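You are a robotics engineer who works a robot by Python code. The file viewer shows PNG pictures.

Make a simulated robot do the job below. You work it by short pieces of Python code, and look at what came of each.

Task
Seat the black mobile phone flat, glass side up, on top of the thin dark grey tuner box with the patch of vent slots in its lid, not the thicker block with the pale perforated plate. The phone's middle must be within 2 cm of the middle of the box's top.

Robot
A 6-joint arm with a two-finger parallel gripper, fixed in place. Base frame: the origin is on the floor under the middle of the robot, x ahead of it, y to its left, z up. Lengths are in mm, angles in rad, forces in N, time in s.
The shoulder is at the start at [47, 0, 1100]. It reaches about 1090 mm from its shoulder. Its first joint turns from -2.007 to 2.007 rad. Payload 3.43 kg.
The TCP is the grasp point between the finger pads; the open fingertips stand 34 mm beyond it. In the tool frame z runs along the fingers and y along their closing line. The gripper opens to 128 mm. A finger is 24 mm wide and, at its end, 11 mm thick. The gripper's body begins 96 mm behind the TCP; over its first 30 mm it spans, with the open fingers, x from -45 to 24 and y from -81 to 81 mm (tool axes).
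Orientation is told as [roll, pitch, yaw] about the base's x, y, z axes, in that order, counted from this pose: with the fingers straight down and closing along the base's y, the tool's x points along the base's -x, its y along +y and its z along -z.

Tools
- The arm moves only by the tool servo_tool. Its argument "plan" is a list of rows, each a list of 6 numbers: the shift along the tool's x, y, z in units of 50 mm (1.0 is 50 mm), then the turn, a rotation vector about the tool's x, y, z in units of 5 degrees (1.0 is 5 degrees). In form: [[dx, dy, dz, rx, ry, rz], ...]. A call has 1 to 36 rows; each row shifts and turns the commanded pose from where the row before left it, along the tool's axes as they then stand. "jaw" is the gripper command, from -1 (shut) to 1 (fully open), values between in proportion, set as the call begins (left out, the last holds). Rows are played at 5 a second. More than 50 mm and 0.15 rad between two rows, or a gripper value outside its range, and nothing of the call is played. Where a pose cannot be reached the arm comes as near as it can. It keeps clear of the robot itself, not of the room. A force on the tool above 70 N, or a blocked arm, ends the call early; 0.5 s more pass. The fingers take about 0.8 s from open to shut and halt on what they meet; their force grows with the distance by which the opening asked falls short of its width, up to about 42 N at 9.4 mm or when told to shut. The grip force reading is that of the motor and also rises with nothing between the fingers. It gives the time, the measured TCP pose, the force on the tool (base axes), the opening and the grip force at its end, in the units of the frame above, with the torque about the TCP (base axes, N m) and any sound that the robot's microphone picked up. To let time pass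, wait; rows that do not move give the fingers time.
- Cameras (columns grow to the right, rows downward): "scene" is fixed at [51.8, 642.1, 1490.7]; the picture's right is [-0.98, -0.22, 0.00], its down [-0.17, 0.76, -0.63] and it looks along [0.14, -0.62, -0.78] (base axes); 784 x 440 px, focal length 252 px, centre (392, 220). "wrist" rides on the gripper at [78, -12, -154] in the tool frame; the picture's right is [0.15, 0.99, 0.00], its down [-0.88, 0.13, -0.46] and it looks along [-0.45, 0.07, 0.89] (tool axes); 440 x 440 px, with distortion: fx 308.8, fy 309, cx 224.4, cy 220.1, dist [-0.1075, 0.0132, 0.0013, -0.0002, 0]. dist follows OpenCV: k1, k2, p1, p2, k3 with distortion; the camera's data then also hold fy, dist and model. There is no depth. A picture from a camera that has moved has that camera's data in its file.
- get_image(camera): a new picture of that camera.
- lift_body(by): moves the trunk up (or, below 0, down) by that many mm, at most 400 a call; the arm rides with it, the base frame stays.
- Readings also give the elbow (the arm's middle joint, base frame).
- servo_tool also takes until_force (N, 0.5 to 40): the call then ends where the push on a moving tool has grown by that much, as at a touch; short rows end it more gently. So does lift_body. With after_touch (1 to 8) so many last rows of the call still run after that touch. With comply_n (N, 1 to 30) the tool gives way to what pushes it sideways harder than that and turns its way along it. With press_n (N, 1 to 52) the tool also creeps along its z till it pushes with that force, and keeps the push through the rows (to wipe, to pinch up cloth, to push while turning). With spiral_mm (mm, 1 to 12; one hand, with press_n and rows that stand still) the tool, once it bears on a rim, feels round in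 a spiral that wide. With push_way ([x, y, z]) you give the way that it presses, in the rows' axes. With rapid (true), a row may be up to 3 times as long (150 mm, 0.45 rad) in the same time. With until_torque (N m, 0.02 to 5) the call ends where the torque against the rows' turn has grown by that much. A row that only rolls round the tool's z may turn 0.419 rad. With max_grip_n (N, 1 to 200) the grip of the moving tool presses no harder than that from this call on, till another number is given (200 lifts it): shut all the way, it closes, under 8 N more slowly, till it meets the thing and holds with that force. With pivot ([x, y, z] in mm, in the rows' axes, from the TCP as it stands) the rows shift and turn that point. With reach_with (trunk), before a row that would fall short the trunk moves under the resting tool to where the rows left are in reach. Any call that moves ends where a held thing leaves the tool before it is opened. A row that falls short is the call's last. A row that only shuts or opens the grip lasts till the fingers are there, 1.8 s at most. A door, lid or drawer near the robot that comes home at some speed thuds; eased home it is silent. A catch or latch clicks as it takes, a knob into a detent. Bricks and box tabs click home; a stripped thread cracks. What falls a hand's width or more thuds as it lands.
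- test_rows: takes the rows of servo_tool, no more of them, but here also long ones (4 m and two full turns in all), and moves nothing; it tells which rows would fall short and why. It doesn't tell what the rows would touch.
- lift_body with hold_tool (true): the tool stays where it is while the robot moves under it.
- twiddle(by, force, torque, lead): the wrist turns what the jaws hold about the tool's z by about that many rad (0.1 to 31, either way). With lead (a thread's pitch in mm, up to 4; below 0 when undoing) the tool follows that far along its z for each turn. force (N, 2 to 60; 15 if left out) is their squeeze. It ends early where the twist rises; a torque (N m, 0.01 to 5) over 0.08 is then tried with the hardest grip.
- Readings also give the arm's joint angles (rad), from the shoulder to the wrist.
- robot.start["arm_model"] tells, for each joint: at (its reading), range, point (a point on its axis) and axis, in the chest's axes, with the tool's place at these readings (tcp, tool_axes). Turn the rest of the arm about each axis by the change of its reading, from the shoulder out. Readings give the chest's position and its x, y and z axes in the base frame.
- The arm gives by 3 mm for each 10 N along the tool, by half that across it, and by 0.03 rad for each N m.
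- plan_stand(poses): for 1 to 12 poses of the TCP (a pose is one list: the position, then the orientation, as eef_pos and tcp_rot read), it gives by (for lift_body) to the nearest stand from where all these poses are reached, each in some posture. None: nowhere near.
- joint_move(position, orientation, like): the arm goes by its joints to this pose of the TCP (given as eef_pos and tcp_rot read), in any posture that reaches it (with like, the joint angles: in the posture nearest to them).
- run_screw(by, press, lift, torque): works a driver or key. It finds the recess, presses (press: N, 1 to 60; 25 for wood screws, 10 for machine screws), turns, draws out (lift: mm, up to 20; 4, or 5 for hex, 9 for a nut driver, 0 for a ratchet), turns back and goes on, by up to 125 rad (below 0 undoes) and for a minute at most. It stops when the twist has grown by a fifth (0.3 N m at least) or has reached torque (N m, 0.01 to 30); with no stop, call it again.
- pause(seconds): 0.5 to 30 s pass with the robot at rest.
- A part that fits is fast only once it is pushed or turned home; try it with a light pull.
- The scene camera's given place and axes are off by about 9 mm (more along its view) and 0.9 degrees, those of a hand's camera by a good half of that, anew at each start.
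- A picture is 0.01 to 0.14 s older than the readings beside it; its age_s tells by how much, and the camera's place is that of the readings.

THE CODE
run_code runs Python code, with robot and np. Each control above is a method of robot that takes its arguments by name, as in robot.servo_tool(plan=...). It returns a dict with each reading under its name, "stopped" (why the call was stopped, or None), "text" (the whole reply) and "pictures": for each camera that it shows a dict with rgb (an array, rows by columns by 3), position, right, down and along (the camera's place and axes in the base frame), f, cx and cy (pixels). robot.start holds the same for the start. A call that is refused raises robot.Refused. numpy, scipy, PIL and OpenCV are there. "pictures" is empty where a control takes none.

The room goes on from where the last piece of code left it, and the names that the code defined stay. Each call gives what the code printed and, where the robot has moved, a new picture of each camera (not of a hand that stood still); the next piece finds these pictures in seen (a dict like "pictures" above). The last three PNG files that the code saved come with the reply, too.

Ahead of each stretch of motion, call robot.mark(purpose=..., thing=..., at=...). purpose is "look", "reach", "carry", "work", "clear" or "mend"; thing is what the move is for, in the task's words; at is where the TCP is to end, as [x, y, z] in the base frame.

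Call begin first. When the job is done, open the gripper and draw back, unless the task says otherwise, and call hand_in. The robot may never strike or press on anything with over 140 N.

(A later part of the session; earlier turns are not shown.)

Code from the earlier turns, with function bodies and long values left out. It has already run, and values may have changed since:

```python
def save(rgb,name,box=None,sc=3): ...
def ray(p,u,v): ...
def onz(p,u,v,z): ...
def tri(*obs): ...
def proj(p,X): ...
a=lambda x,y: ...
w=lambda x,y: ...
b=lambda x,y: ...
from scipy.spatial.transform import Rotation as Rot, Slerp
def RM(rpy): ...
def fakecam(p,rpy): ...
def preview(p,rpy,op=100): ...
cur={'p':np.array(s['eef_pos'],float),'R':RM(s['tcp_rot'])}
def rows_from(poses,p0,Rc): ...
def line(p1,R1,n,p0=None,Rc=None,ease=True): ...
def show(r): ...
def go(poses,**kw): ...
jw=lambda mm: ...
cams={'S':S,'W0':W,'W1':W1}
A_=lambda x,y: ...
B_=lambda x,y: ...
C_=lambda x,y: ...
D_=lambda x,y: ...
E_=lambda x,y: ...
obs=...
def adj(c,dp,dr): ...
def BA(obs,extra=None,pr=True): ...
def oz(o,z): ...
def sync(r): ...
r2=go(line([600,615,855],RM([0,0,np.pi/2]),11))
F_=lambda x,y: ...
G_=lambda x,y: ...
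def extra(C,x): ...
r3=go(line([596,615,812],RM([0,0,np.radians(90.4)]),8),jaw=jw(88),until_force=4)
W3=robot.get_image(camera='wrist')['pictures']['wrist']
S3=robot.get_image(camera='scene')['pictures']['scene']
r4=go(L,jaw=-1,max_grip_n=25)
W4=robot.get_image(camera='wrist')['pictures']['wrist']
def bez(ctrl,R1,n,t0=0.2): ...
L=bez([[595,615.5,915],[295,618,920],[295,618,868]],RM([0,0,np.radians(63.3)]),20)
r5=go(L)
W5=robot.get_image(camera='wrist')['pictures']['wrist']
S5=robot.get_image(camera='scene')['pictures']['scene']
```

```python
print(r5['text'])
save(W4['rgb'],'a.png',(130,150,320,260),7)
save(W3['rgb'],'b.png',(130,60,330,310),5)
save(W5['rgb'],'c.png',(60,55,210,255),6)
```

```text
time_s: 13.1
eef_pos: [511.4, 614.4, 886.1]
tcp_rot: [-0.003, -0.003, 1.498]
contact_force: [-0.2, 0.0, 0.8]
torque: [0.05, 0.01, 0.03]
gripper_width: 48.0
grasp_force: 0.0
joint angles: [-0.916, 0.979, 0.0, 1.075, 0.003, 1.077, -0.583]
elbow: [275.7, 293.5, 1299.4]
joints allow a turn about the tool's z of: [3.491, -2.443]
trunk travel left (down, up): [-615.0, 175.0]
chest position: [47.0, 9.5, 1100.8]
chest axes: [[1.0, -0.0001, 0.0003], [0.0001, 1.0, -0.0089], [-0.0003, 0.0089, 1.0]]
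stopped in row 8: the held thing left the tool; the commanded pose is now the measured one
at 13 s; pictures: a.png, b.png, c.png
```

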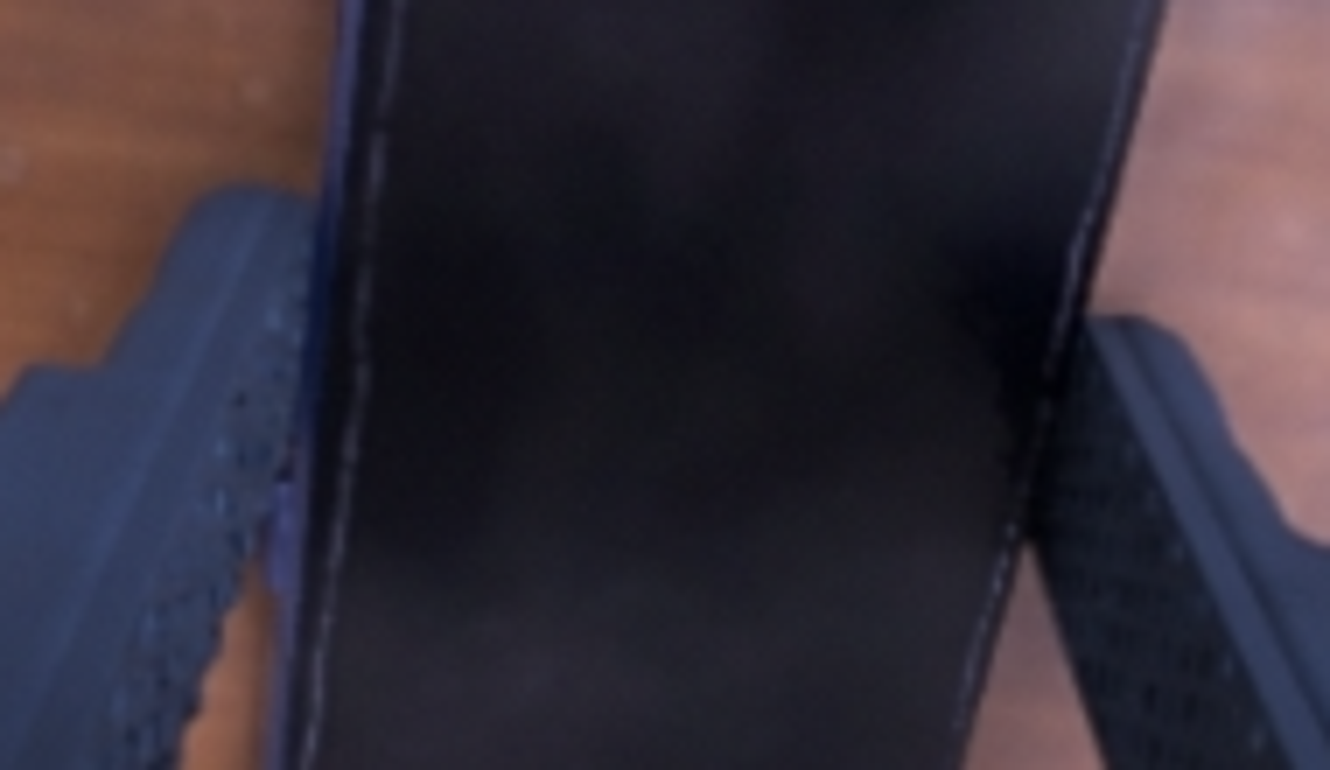

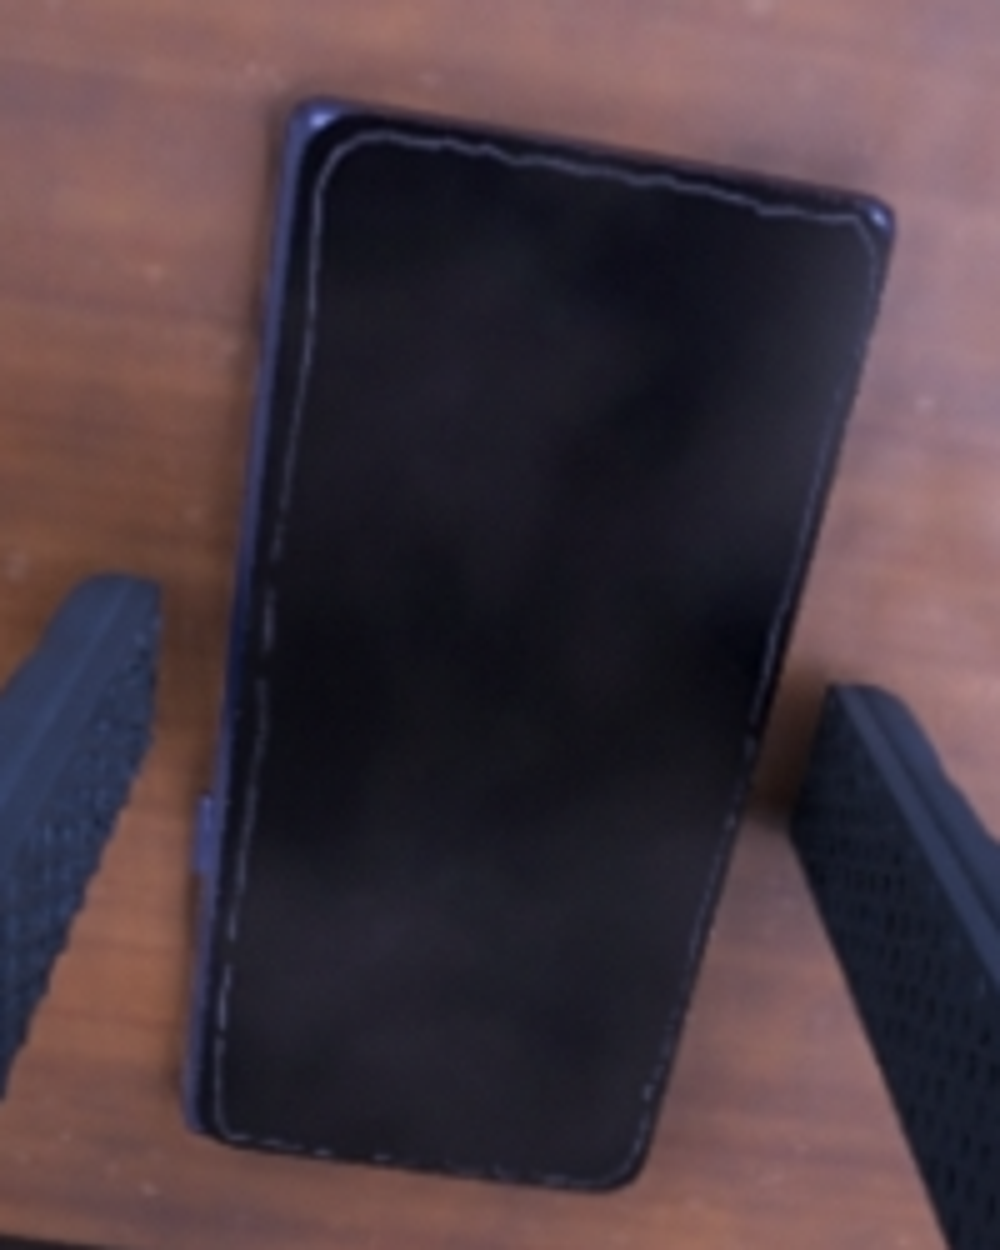

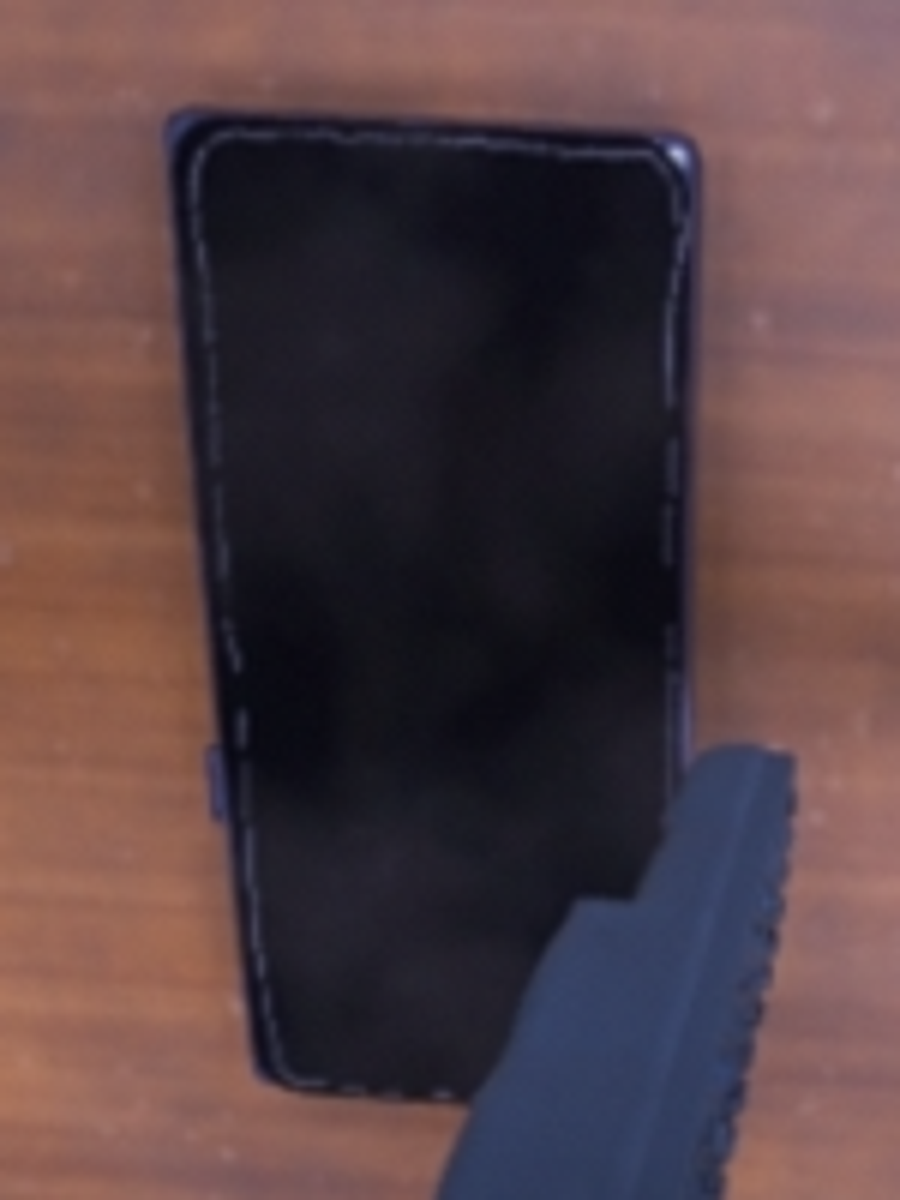

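```python
cams.update(W3=W3,W4=W4,W5=W5)
H_=lambda x,y:('W3',x/3,y/3);I_=lambda x,y:('W4',x/3,y/3);J_=lambda x,y:('W5',x/3,y/3)
obs['t_spot3']+=[H_(547,47),I_(539,49),J_(223,90)]
obs['t_spot5']+=[J_(661,709)]
obs['diode']+=[H_(1213,816),I_(1208,816)]
obs['t_screw1']+=[J_(1079,568)];obs['t_screw2']+=[J_(1043,625)]
obs['usb']+=[J_(1247,35)]
obs['b_c1']+=[J_(1262,393)];obs['b_v3']+=[J_(1249,733)]
obs['b_c3']=[B_(423,660),J_(1129,786)]
obs['pcbhole']=[H_(183,785),I_(178,786),J_(61,666),G_(201,636)]
obs['t_w1']=[F_(236,263),H_(137,271),I_(132,273)]
obs['t_w2']=[F_(723,47),H_(722,8),I_(715,9),J_(335,44)]
obs['ph1']+=[H_(926,303)];obs['ph2']+=[H_(569,239)];obs['ph3']+=[H_(772,893)]
C,X,x=BA(obs,extra);print(np.round(extra(C,x),1))
zt=x[12]
K_=lambda x,y:('W5',60+x/6,55+y/6)
print('now',[oz(K_(*q),zt+4) for q in [(163,107),(705,135),(693,750),(253,1080)]],oz(K_(460,1105),zt+7))
print('was',[oz(I_(*q),zt+4) for q in [(560,235),(927,296),(830,680),(498,855)]],oz(I_(640,882),zt+7))
for nm,r in(('W3',r3),('W4',r4)):
    p=np.array(r['eef_pos']);R=RM(r['tcp_rot']);g=r['gripper_width']/2
    print(nm,[(p+R@[0,sg*g,34]).round(1) for sg in(-1,1)])
```

```text
cost 39.21726736398742 cam [-6.1583 -0.0509  0.8051  0.0011  0.0013 -0.0014 -3.6696 -3.2753 -4.1923  0.0074  0.0073 -0.0081] table,box z [778.4 797.2] [2.  2.1]
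t_spot [307.3 497.8 778.1] [0.5, 0.1, 0.2]
t_spot2 [804.5 580.9 778.5] [0.7, 0.5]
usb [381.6 473.5 782.3] [0.6, 1.0, 0.6, 0.3]
pin1 [441.7 414.9 786.6] [0.2, 0.2]
pin2 [438.  433.8 787.9] [0.2, 0.1]
hole [509.3 421.  792.3] [0.3, 0.1, 0.1]
plugA [423.2 403.6 786.4] [0.5, 0.3, 0.4]
plugB [416.2 437.7 789.3] [0.8, 0.3, 0.3]
t_screw1 [388.2 621.8 778.2] [0.4, 0.5, 0.5]
t_screw2 [395.1 641.8 778.4] [0.1, 0.5, 0.3]
diode [450.  649.1 779.4] [0.2, 0.2, 0.9, 0.6, 0.4]
b_c1 [358.9 560.6 797. ] [0.4, 0.6, 0.5]
b_c2 [209.3 560.7 797.1] [0.4, 0.2]
b_v1 [325.3 584.1 797.3] [0.4, 0.2]
b_v2 [234.9 584.7 797.3] [0.3, 0.2]
b_v3 [325.2 664.9 797.3] [0.5, 0.3, 0.6]
stand [264.7 680.  799. ] [0.1, 0.1]
stand_in [248.7 669.7 810.6] [0.4, 0.3]
ph1 [561.9 541.6 782.4] [1.0, 0.1, 0.4, 1.2, 0.7]
ph2 [631.2 541.8 781.5] [0.7, 0.2, 0.8, 0.6]
ph3 [561.9 687.5 784.1] [0.3, 0.4, 1.1, 1.3]
t_spot3 [640.1 509.6 778.7] [0.7, 0.6, 0.5, 1.2, 0.2, 1.4]
t_spot4 [562.3 750.7 778.3] [0.5, 0.3]
t_spot5 [513.2 682.7 778.2] [0.7, 0.3, 0.6]
b_c3 [359.2 688.2 797.1] [0.8, 0.3]
pcbhole [714.3 682.  780.4] [1.0, 0.1, 1.1, 0.5]
t_w1 [717.4 559.4 778.2] [0.5, 1.0, 0.2]
t_w2 [610.  498.3 779.3] [0.6, 0.7, 0.3, 1.1]
[-0.1 -0.2 -0.8  0.9  1.2 -0.3  0.4  2.  -0.3  0.2  0.1  0.2]
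now [array([630.7, 541.9, 782.4]), array([558.5, 541.5, 782.4]), array([558.1, 626.8, 782.4]), array([629.8, 689.3, 782.4])] [594.7 689.1 785.4]
was [array([632. , 541. , 782.4]), array([560.8, 540. , 782.4]), array([560.1, 624.7, 782.4]), array([631.4, 687.3, 782.4])] [594.7 687.4 785.4]
W3 [array([640.9, 616.1, 780.3]), array([552.9, 615.5, 780.5])]
W4 [array([630.7, 615.7, 780.4]), array([559.5, 615.1, 780.4])]
at 13 s; pictures: none, as the robot has not moved
```

```python
sync(r5)
robot.mark(purpose='mend',thing='black mobile phone',at=[593.3,615,814])
Rg=RM([0.004,0.002,np.radians(90.3)])
r6=go(bez([[560,615,886],[593.3,615,885],[593.3,615,832]],Rg,9,0),jaw=jw(88),max_grip_n=200)
sync(r6)
L=line([593.3,615,812],Rg,5);L+=[L[-1]]*2
r7=go(L,until_force=6)
W7=robot.get_image(camera='wrist')['pictures']['wrist']
save(W7['rgb'],'a.png',(110,60,350,310),5)
```

```text
{'stopped': None, 'time_s': 15.7, 'eef_pos': [593.8, 616.5, 832.5], 'tcp_rot': [0.004, 0.008, 1.57], 'contact_force': [-0.1, 0.0, -0.3], 'torque': [0.0, -0.03, 0.04], 'gripper_width': 88.3, 'grasp_force': 0.1, 'joint angles': [-0.838, 1.243, 0.0, 0.688, 0.003, 1.215, -0.733], 'elbow': [322.8, 303.5, 1195.5], "joints allow a turn about the tool's z of": [3.665, -2.269], 'trunk travel left (down, up)': [-615.0, 175.0]}
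{'stopped': "stopped in row 6: the force on the tool changed by as much as was asked; the commanded pose now lies on the row's line, as far along as the tool got", 'time_s': 17.5, 'eef_pos': [593.2, 613.4, 814.1], 'tcp_rot': [0.004, 0.001, 1.579], 'contact_force': [-0.7, 0.9, 1.9], 'torque': [0.02, -0.1, 0.07], 'gripper_width': 88.2, 'grasp_force': 0.0, 'joint angles': [-0.834, 1.253, 0.0, 0.712, 0.009, 1.173, -0.749], 'elbow': [323.0, 306.2, 1192.8], "joints allow a turn about the tool's z of": [3.665, -2.269], 'trunk travel left (down, up)': [-615.0, 175.0], 'stopped in row 6': "the force on the tool changed by as much as was asked; the commanded pose now lies on the row's line, as far along as the tool got"}
at 18 s; pictures: scene, wrist, a.png
```

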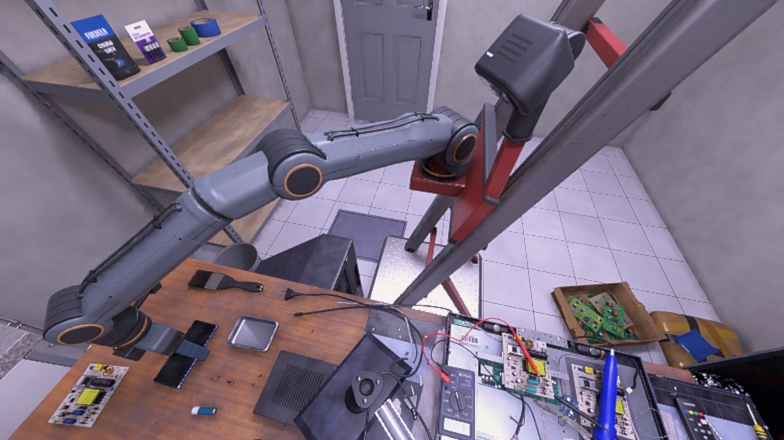

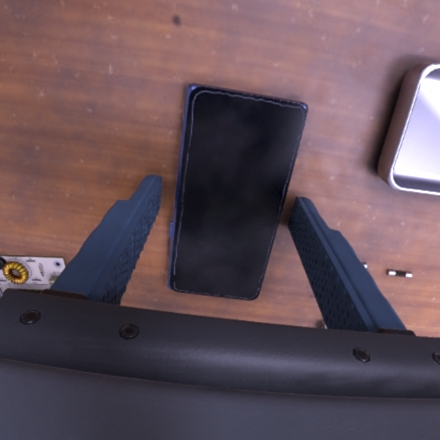

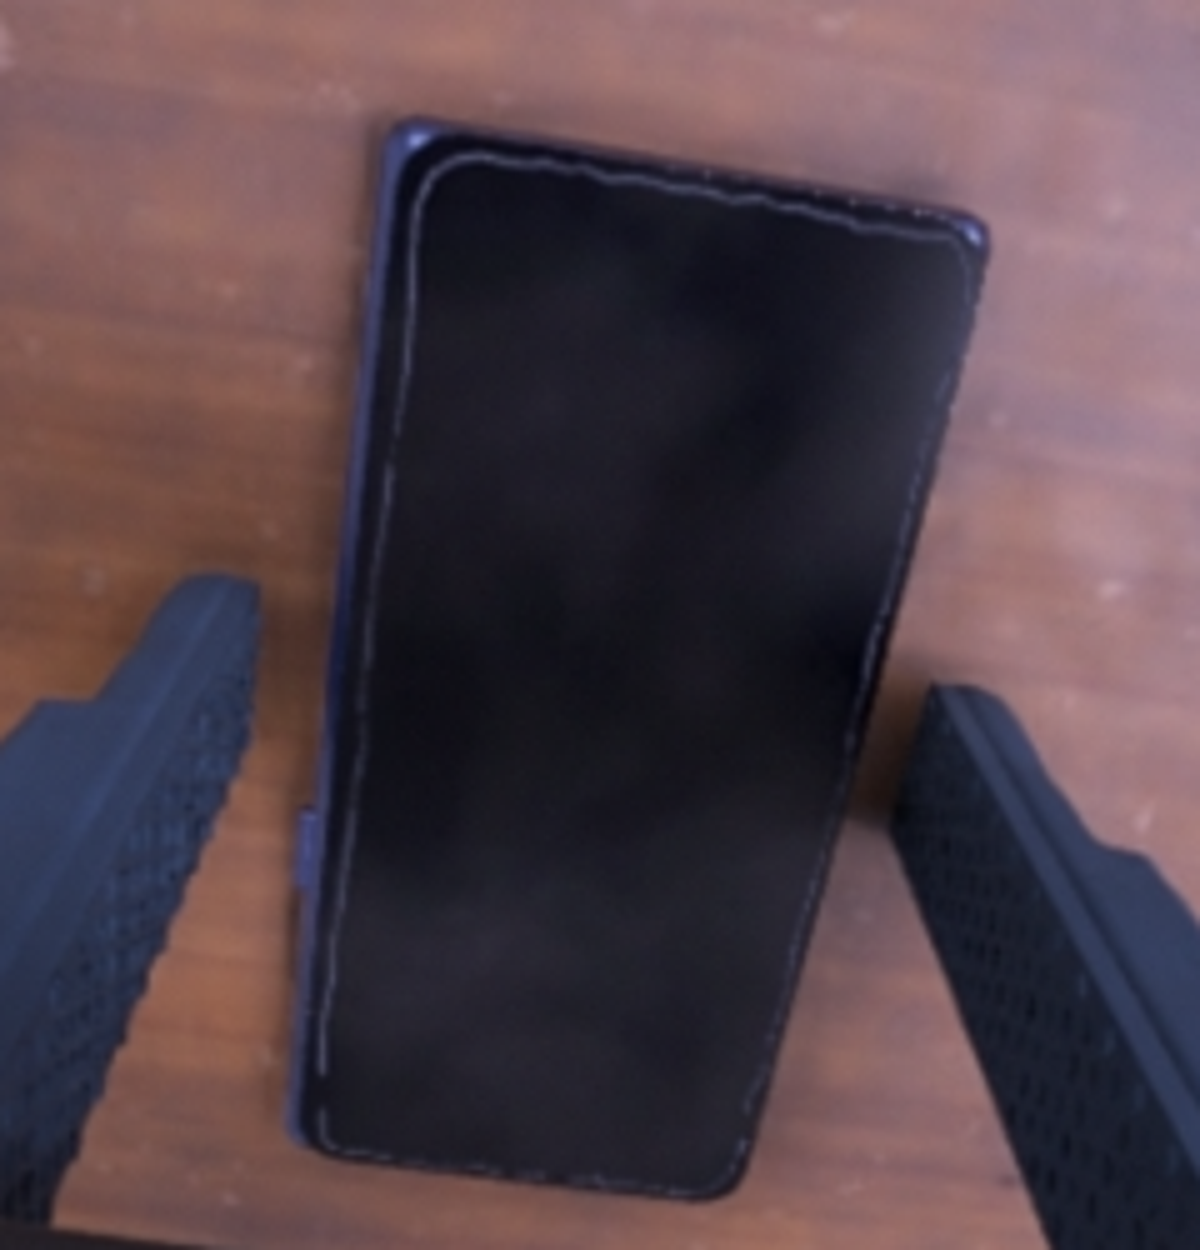

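```python
sync(r7)
L=line(cur['p']+[-0.3,1.8,-0.7],cur['R'],1);L+=[L[-1]]*5
r8=go(L,jaw=-1)
W8=robot.get_image(camera='wrist')['pictures']['wrist']
save(W8['rgb'],'a.png',(110,60,350,310),5)
```

```text
{'stopped': None, 'time_s': 18.8, 'eef_pos': [593.1, 614.5, 815.0], 'tcp_rot': [0.002, 0.003, 1.579], 'contact_force': [-1.3, -1.5, 3.8], 'mean force': [-0.67, -0.44, 4.19], 'torque': [0.03, -0.13, 0.06], 'gripper_width': 71.3, 'grasp_force': 41.6, 'joint angles': [-0.836, 1.258, 0.0, 0.698, 0.005, 1.182, -0.744], 'elbow': [320.8, 304.3, 1189.5], "joints allow a turn about the tool's z of": [3.665, -2.269], 'trunk travel left (down, up)': [-615.0, 175.0]}
at 19 s; pictures: scene, wrist, a.png
```

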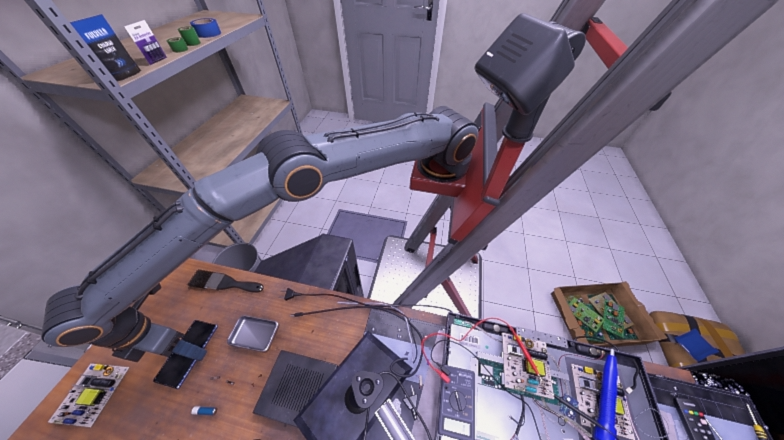

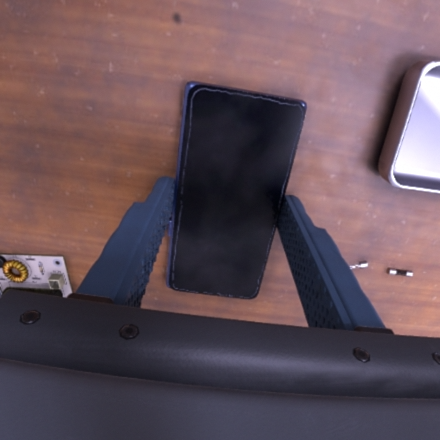

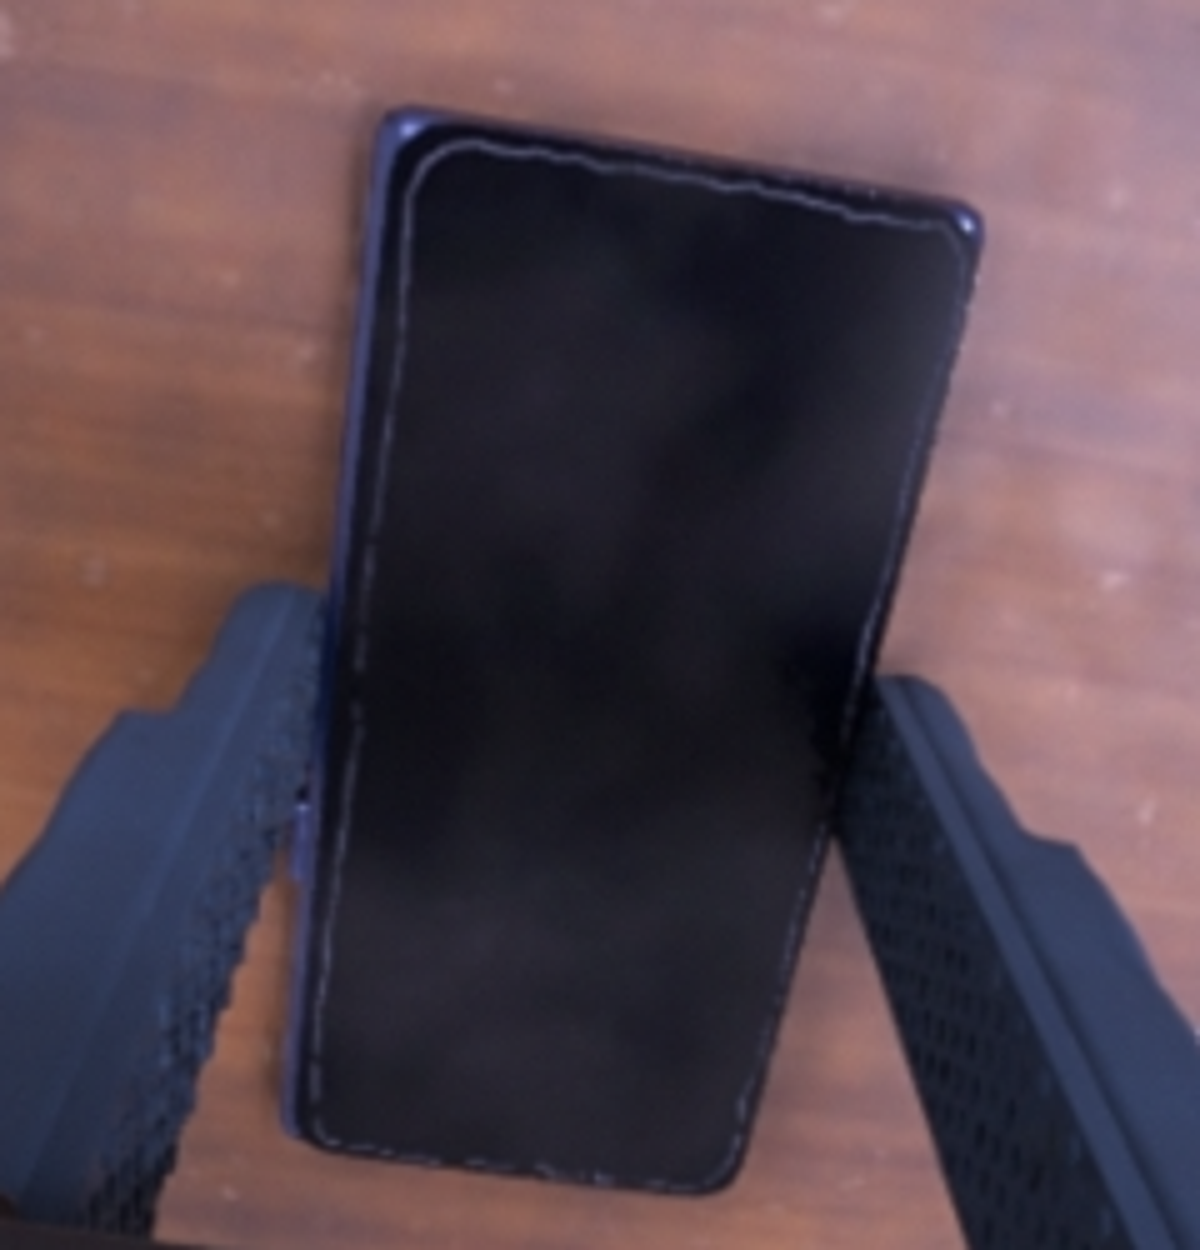

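```python
sync(r8)
robot.mark(purpose='carry',thing='black mobile phone',at=[593,614.5,827])
L=line(cur['p']+[0,0,14],cur['R'],5);L+=[L[-1]]*3
r9=go(L)
W9=robot.get_image(camera='wrist')['pictures']['wrist']
save(W9['rgb'],'a.png',(110,60,350,310),5)
```

```text
{'stopped': None, 'time_s': 20.5, 'eef_pos': [592.7, 614.9, 827.8], 'tcp_rot': [0.003, 0.0, 1.579], 'contact_force': [0.3, 0.1, -2.5], 'mean force': [-0.36, 0.27, -1.67], 'torque': [0.0, 0.01, 0.02], 'gripper_width': 71.3, 'grasp_force': 41.5, 'joint angles': [-0.834, 1.239, 0.0, 0.709, 0.01, 1.19, -0.747], 'elbow': [322.4, 303.8, 1196.0], "joints allow a turn about the tool's z of": [3.665, -2.269], 'trunk travel left (down, up)': [-615.0, 175.0]}
at 21 s; pictures: scene, wrist, a.png
```

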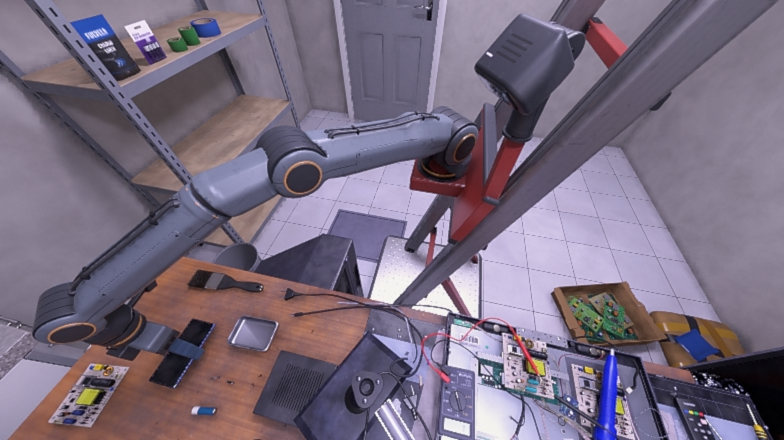

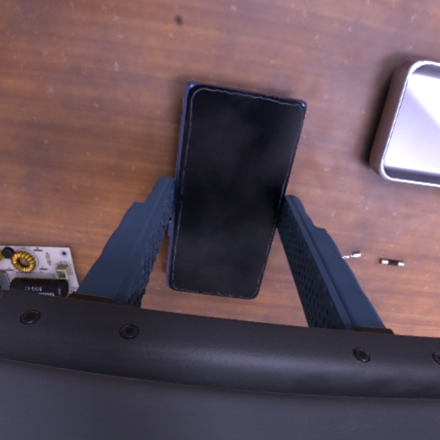

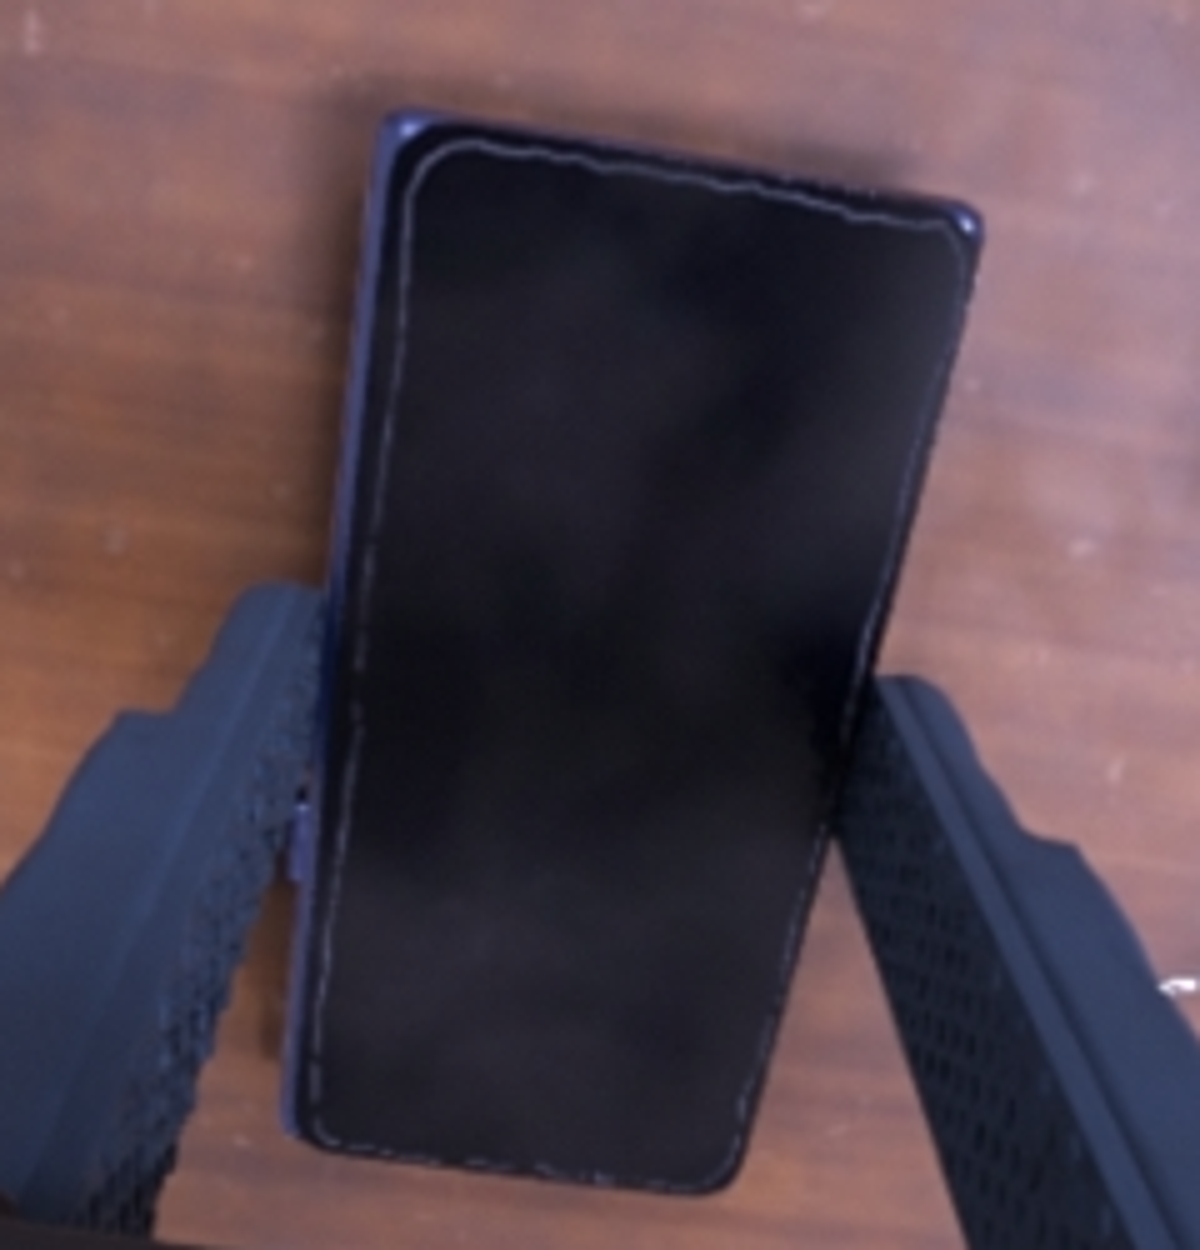

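```python
print('tray rim',tri((C['W5'],752/3,398/3),(C['W2'],1127/3,488/3),(C['W1'],652/3,448/3)))
sync(r9)
robot.mark(purpose='carry',thing='black mobile phone',at=[295,618,858])
L=bez([[592.7,615,880],[590,615,872],[295,618,875],[295,618,858]],RM([0.002,0.002,np.radians(63.3)]),28)
r10=go(L)
W10=robot.get_image(camera='wrist')['pictures']['wrist'];S10=robot.get_image(camera='scene')['pictures']['scene']
save(W10['rgb'],'a.png',None,3);save(S10['rgb'],'b.png',(200,330,360,440),8)
```

```text
tray rim (array([498.5, 575.3, 798.6]), [1.6, 0.6, 2.2])
{'stopped': None, 'time_s': 26.6, 'eef_pos': [295.4, 617.0, 857.1], 'tcp_rot': [0.008, 0.0, 1.098], 'contact_force': [0.0, 0.0, -1.4], 'torque': [0.02, 0.0, 0.04], 'gripper_width': 71.3, 'grasp_force': 42.0, 'joint angles': [-1.18, 0.775, 0.0, 1.555, 0.014, 0.805, 0.07], 'elbow': [170.7, 299.5, 1370.5], "joints allow a turn about the tool's z of": [2.793, -2.967], 'trunk travel left (down, up)': [-615.0, 175.0]}
at 27 s; pictures: scene, wrist, a.png, b.png
```

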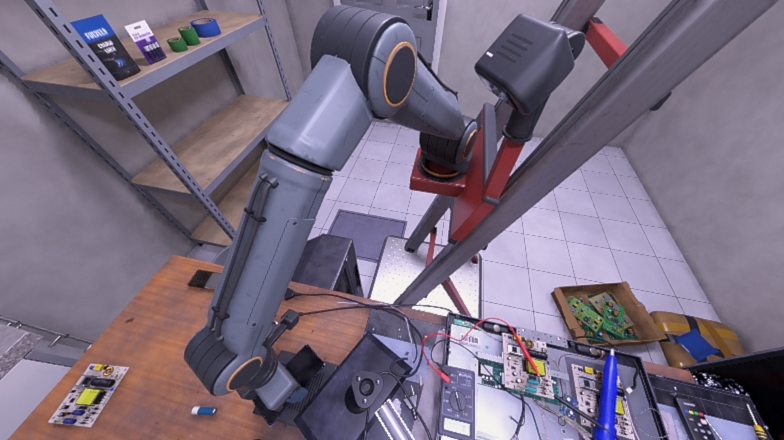

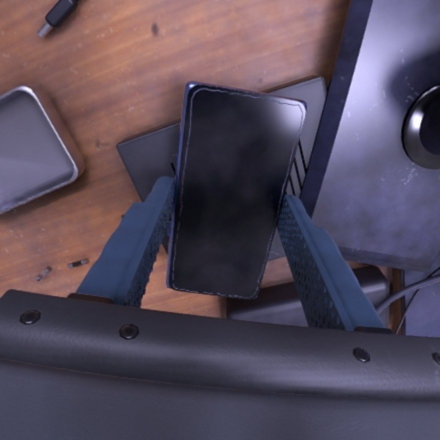

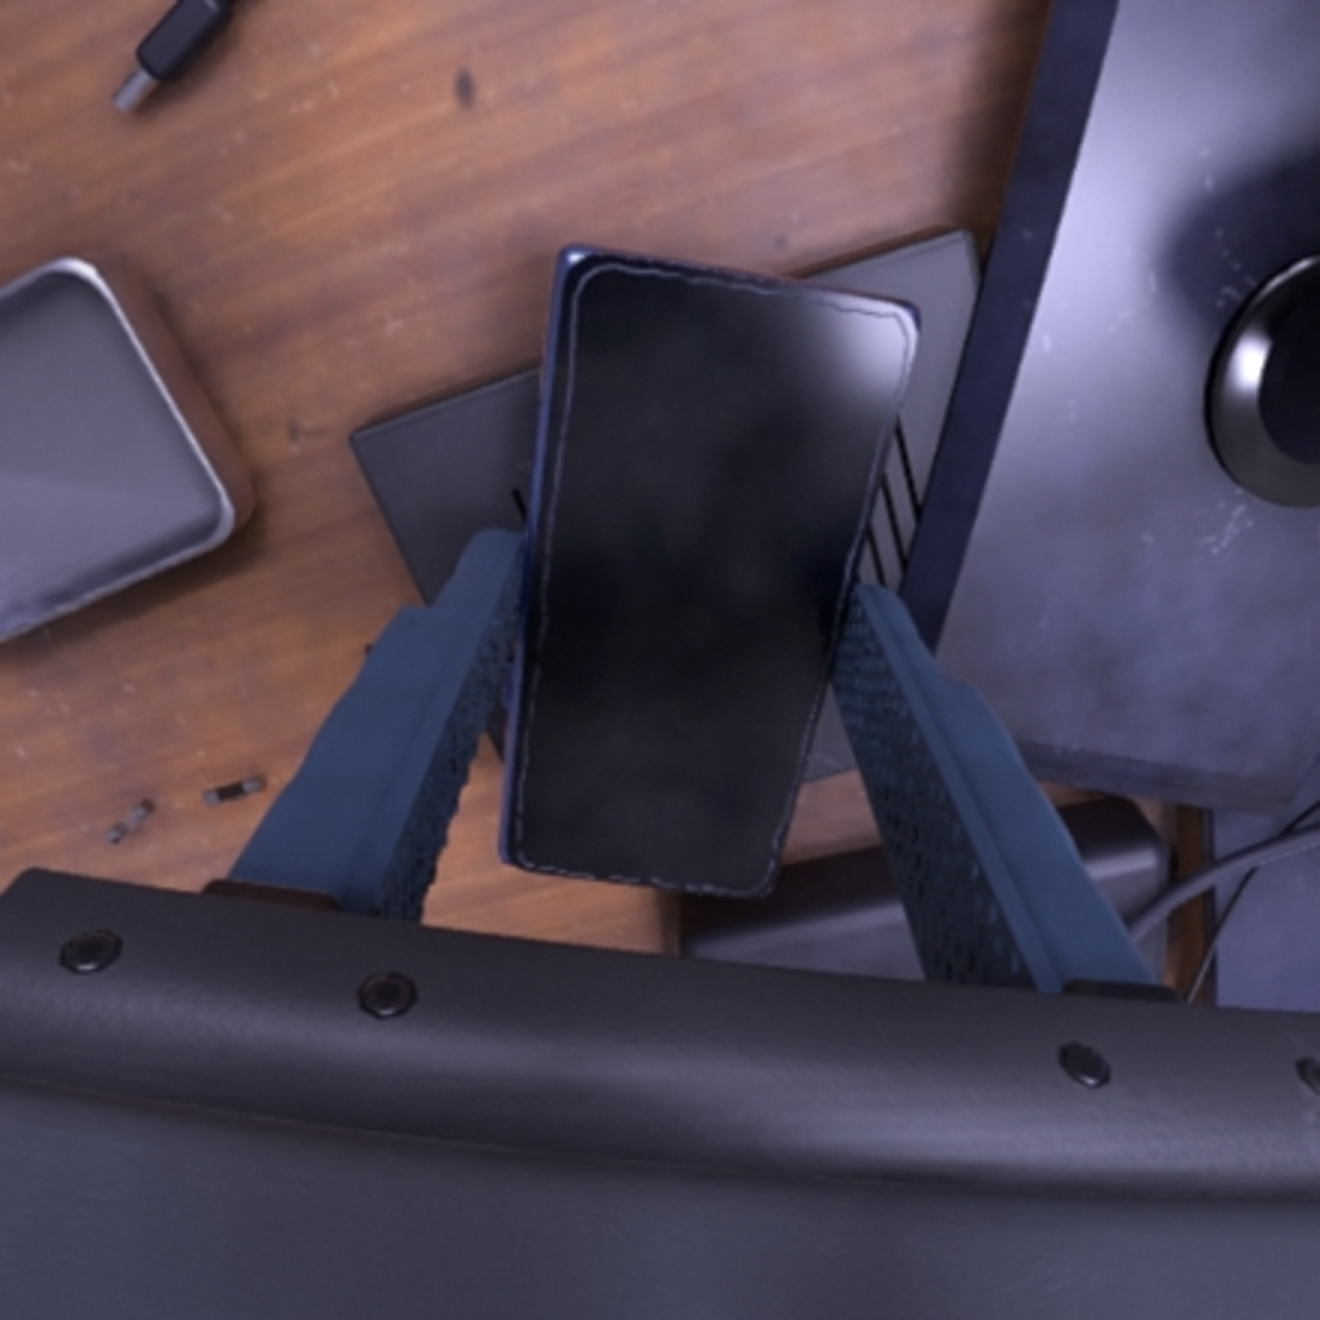

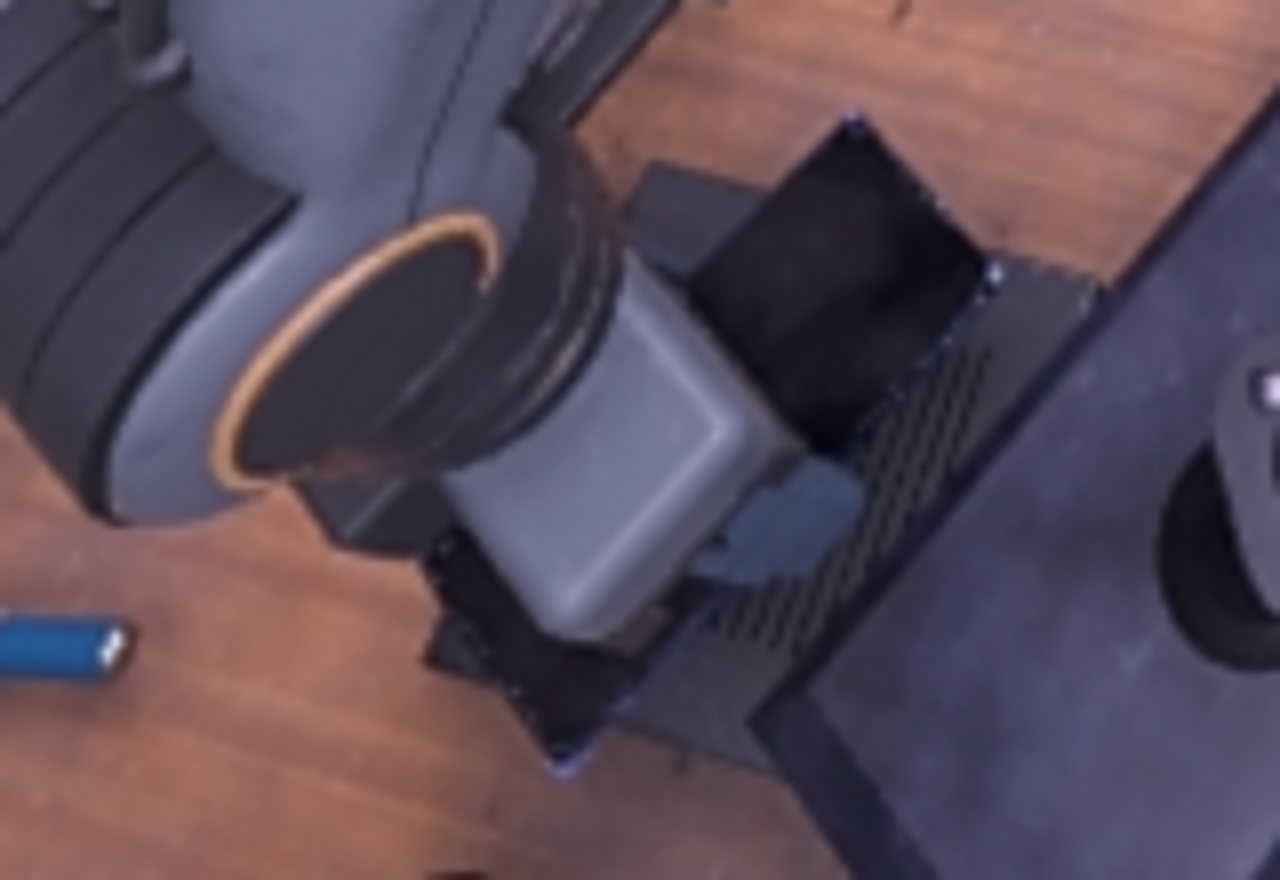

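```python
cams['W10']=W10
M_=lambda x,y:('W10',x/3,y/3)
obs['t_spot']+=[M_(464,88)];obs['usb']+=[M_(120,108)]
obs['b_c1']+=[M_(349,438)];obs['b_c2']+=[M_(970,230)];obs['b_v1']+=[M_(515,489)];obs['diode']+=[M_(233,790)]
def extra2(C,x): return extra(C,x)+[(x[12]-780.3)/0.5]
C,X,x=BA(obs,extra2,False)
for n in('b_c1','b_c2','b_c3','stand','stand_in'):print(n,X[n].round(1),[round(float(np.linalg.norm(proj(C[c],X[n])[0]-[u,v])),1) for c,u,v in obs[n]])
mid=(X['b_c2']+X['b_c3'])/2;print('mid',mid)
zs=X['stand'][2]
e1,e2=oz(M_(1052,0),zs),oz(M_(900,585),zs);print(e1,e2)
d=(e2-e1)[:2];d/=np.linalg.norm(d);nrm=np.array([d[1],-d[0]])
print('edge angle',np.degrees(np.arctan2(d[1],d[0])),'mid->edge',(mid-e2)[:2]@nrm,'tcp->edge',(np.array(r10['eef_pos'])-e2)[:2]@nrm,'corner',(X['stand']-e2)[:2]@nrm)
zp=r10['eef_pos'][2]-34
pc=[oz(M_(562,241),zp+4),oz(M_(926,303),zp+4),oz(M_(771,900),zp+6),oz(M_(497,866),zp+6)];print(pc,np.mean(pc,0))
```

```text
cost 43.11608726174397 cam [-8.1252 -0.5205  1.0637  0.0011  0.0032 -0.0002 -2.7643 -3.7323 -5.5424  0.0067  0.0048 -0.0059] table,box z [780.3 799.5] [0.5 1.1]
b_c1 [359.3 560.  799.3] [0.4, 0.7, 0.7, 0.1]
b_c2 [210.3 560.2 799.5] [0.5, 0.0, 0.1]
b_c3 [360.  687.1 799.4] [0.8, 0.3]
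stand [265.6 679.2 801.3] [0.1, 0.1]
stand_in [249.6 668.9 812.9] [0.4, 0.3]
mid [285.15559567 623.62581409 799.46271897]
[184.8 520.4 801.3] [243.7 636.8 801.3]
edge angle 63.159962619893584 mid->edge 42.93776666372306 tcp->edge 55.07010950907855 corner 0.41233809013843503
[array([293. , 535.6, 827.1]), array([229.4, 567.8, 827.1]), array([297.7, 700.5, 829.1]), array([361.3, 667.5, 829.1])] [295.35 617.85 828.1 ]
at 27 s; pictures: none, as the robot has not moved
```

```python
sync(r10)
robot.mark(purpose='carry',thing='black mobile phone',at=[293.7,618.6,833.5])
Rp=RM([0.003,0.002,np.radians(63.2)])
L=line([293.7,618.6,844],Rp,3,ease=False)
L+=[(np.array([293.7,618.6,z]),Rp) for z in(840.5,837.5,835.5,834,833,832,831)]
r11=go(L,until_force=3)
W11=robot.get_image(camera='wrist')['pictures']['wrist'];S11=robot.get_image(camera='scene')['pictures']['scene']
save(W11['rgb'],'a.png',None,3);save(S11['rgb'],'b.png',(200,330,360,440),8)
```

```text
{'stopped': "stopped in row 9: the force on the tool changed by as much as was asked; the commanded pose now lies on the row's line, as far along as the tool got", 'time_s': 28.8, 'eef_pos': [293.2, 619.9, 836.2], 'tcp_rot': [0.001, 0.004, 1.109], 'contact_force': [0.7, -0.1, -0.9], 'torque': [0.05, 0.03, 0.01], 'gripper_width': 71.3, 'grasp_force': 41.5, 'joint angles': [-1.185, 0.813, 0.0, 1.541, 0.007, 0.782, 0.073], 'elbow': [170.8, 308.7, 1359.0], "joints allow a turn about the tool's z of": [2.793, -2.967], 'trunk travel left (down, up)': [-615.0, 175.0], 'stopped in row 9': "the force on the tool changed by as much as was asked; the commanded pose now lies on the row's line, as far along as the tool got"}
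at 29 s; pictures: scene, wrist, a.png, b.png
```

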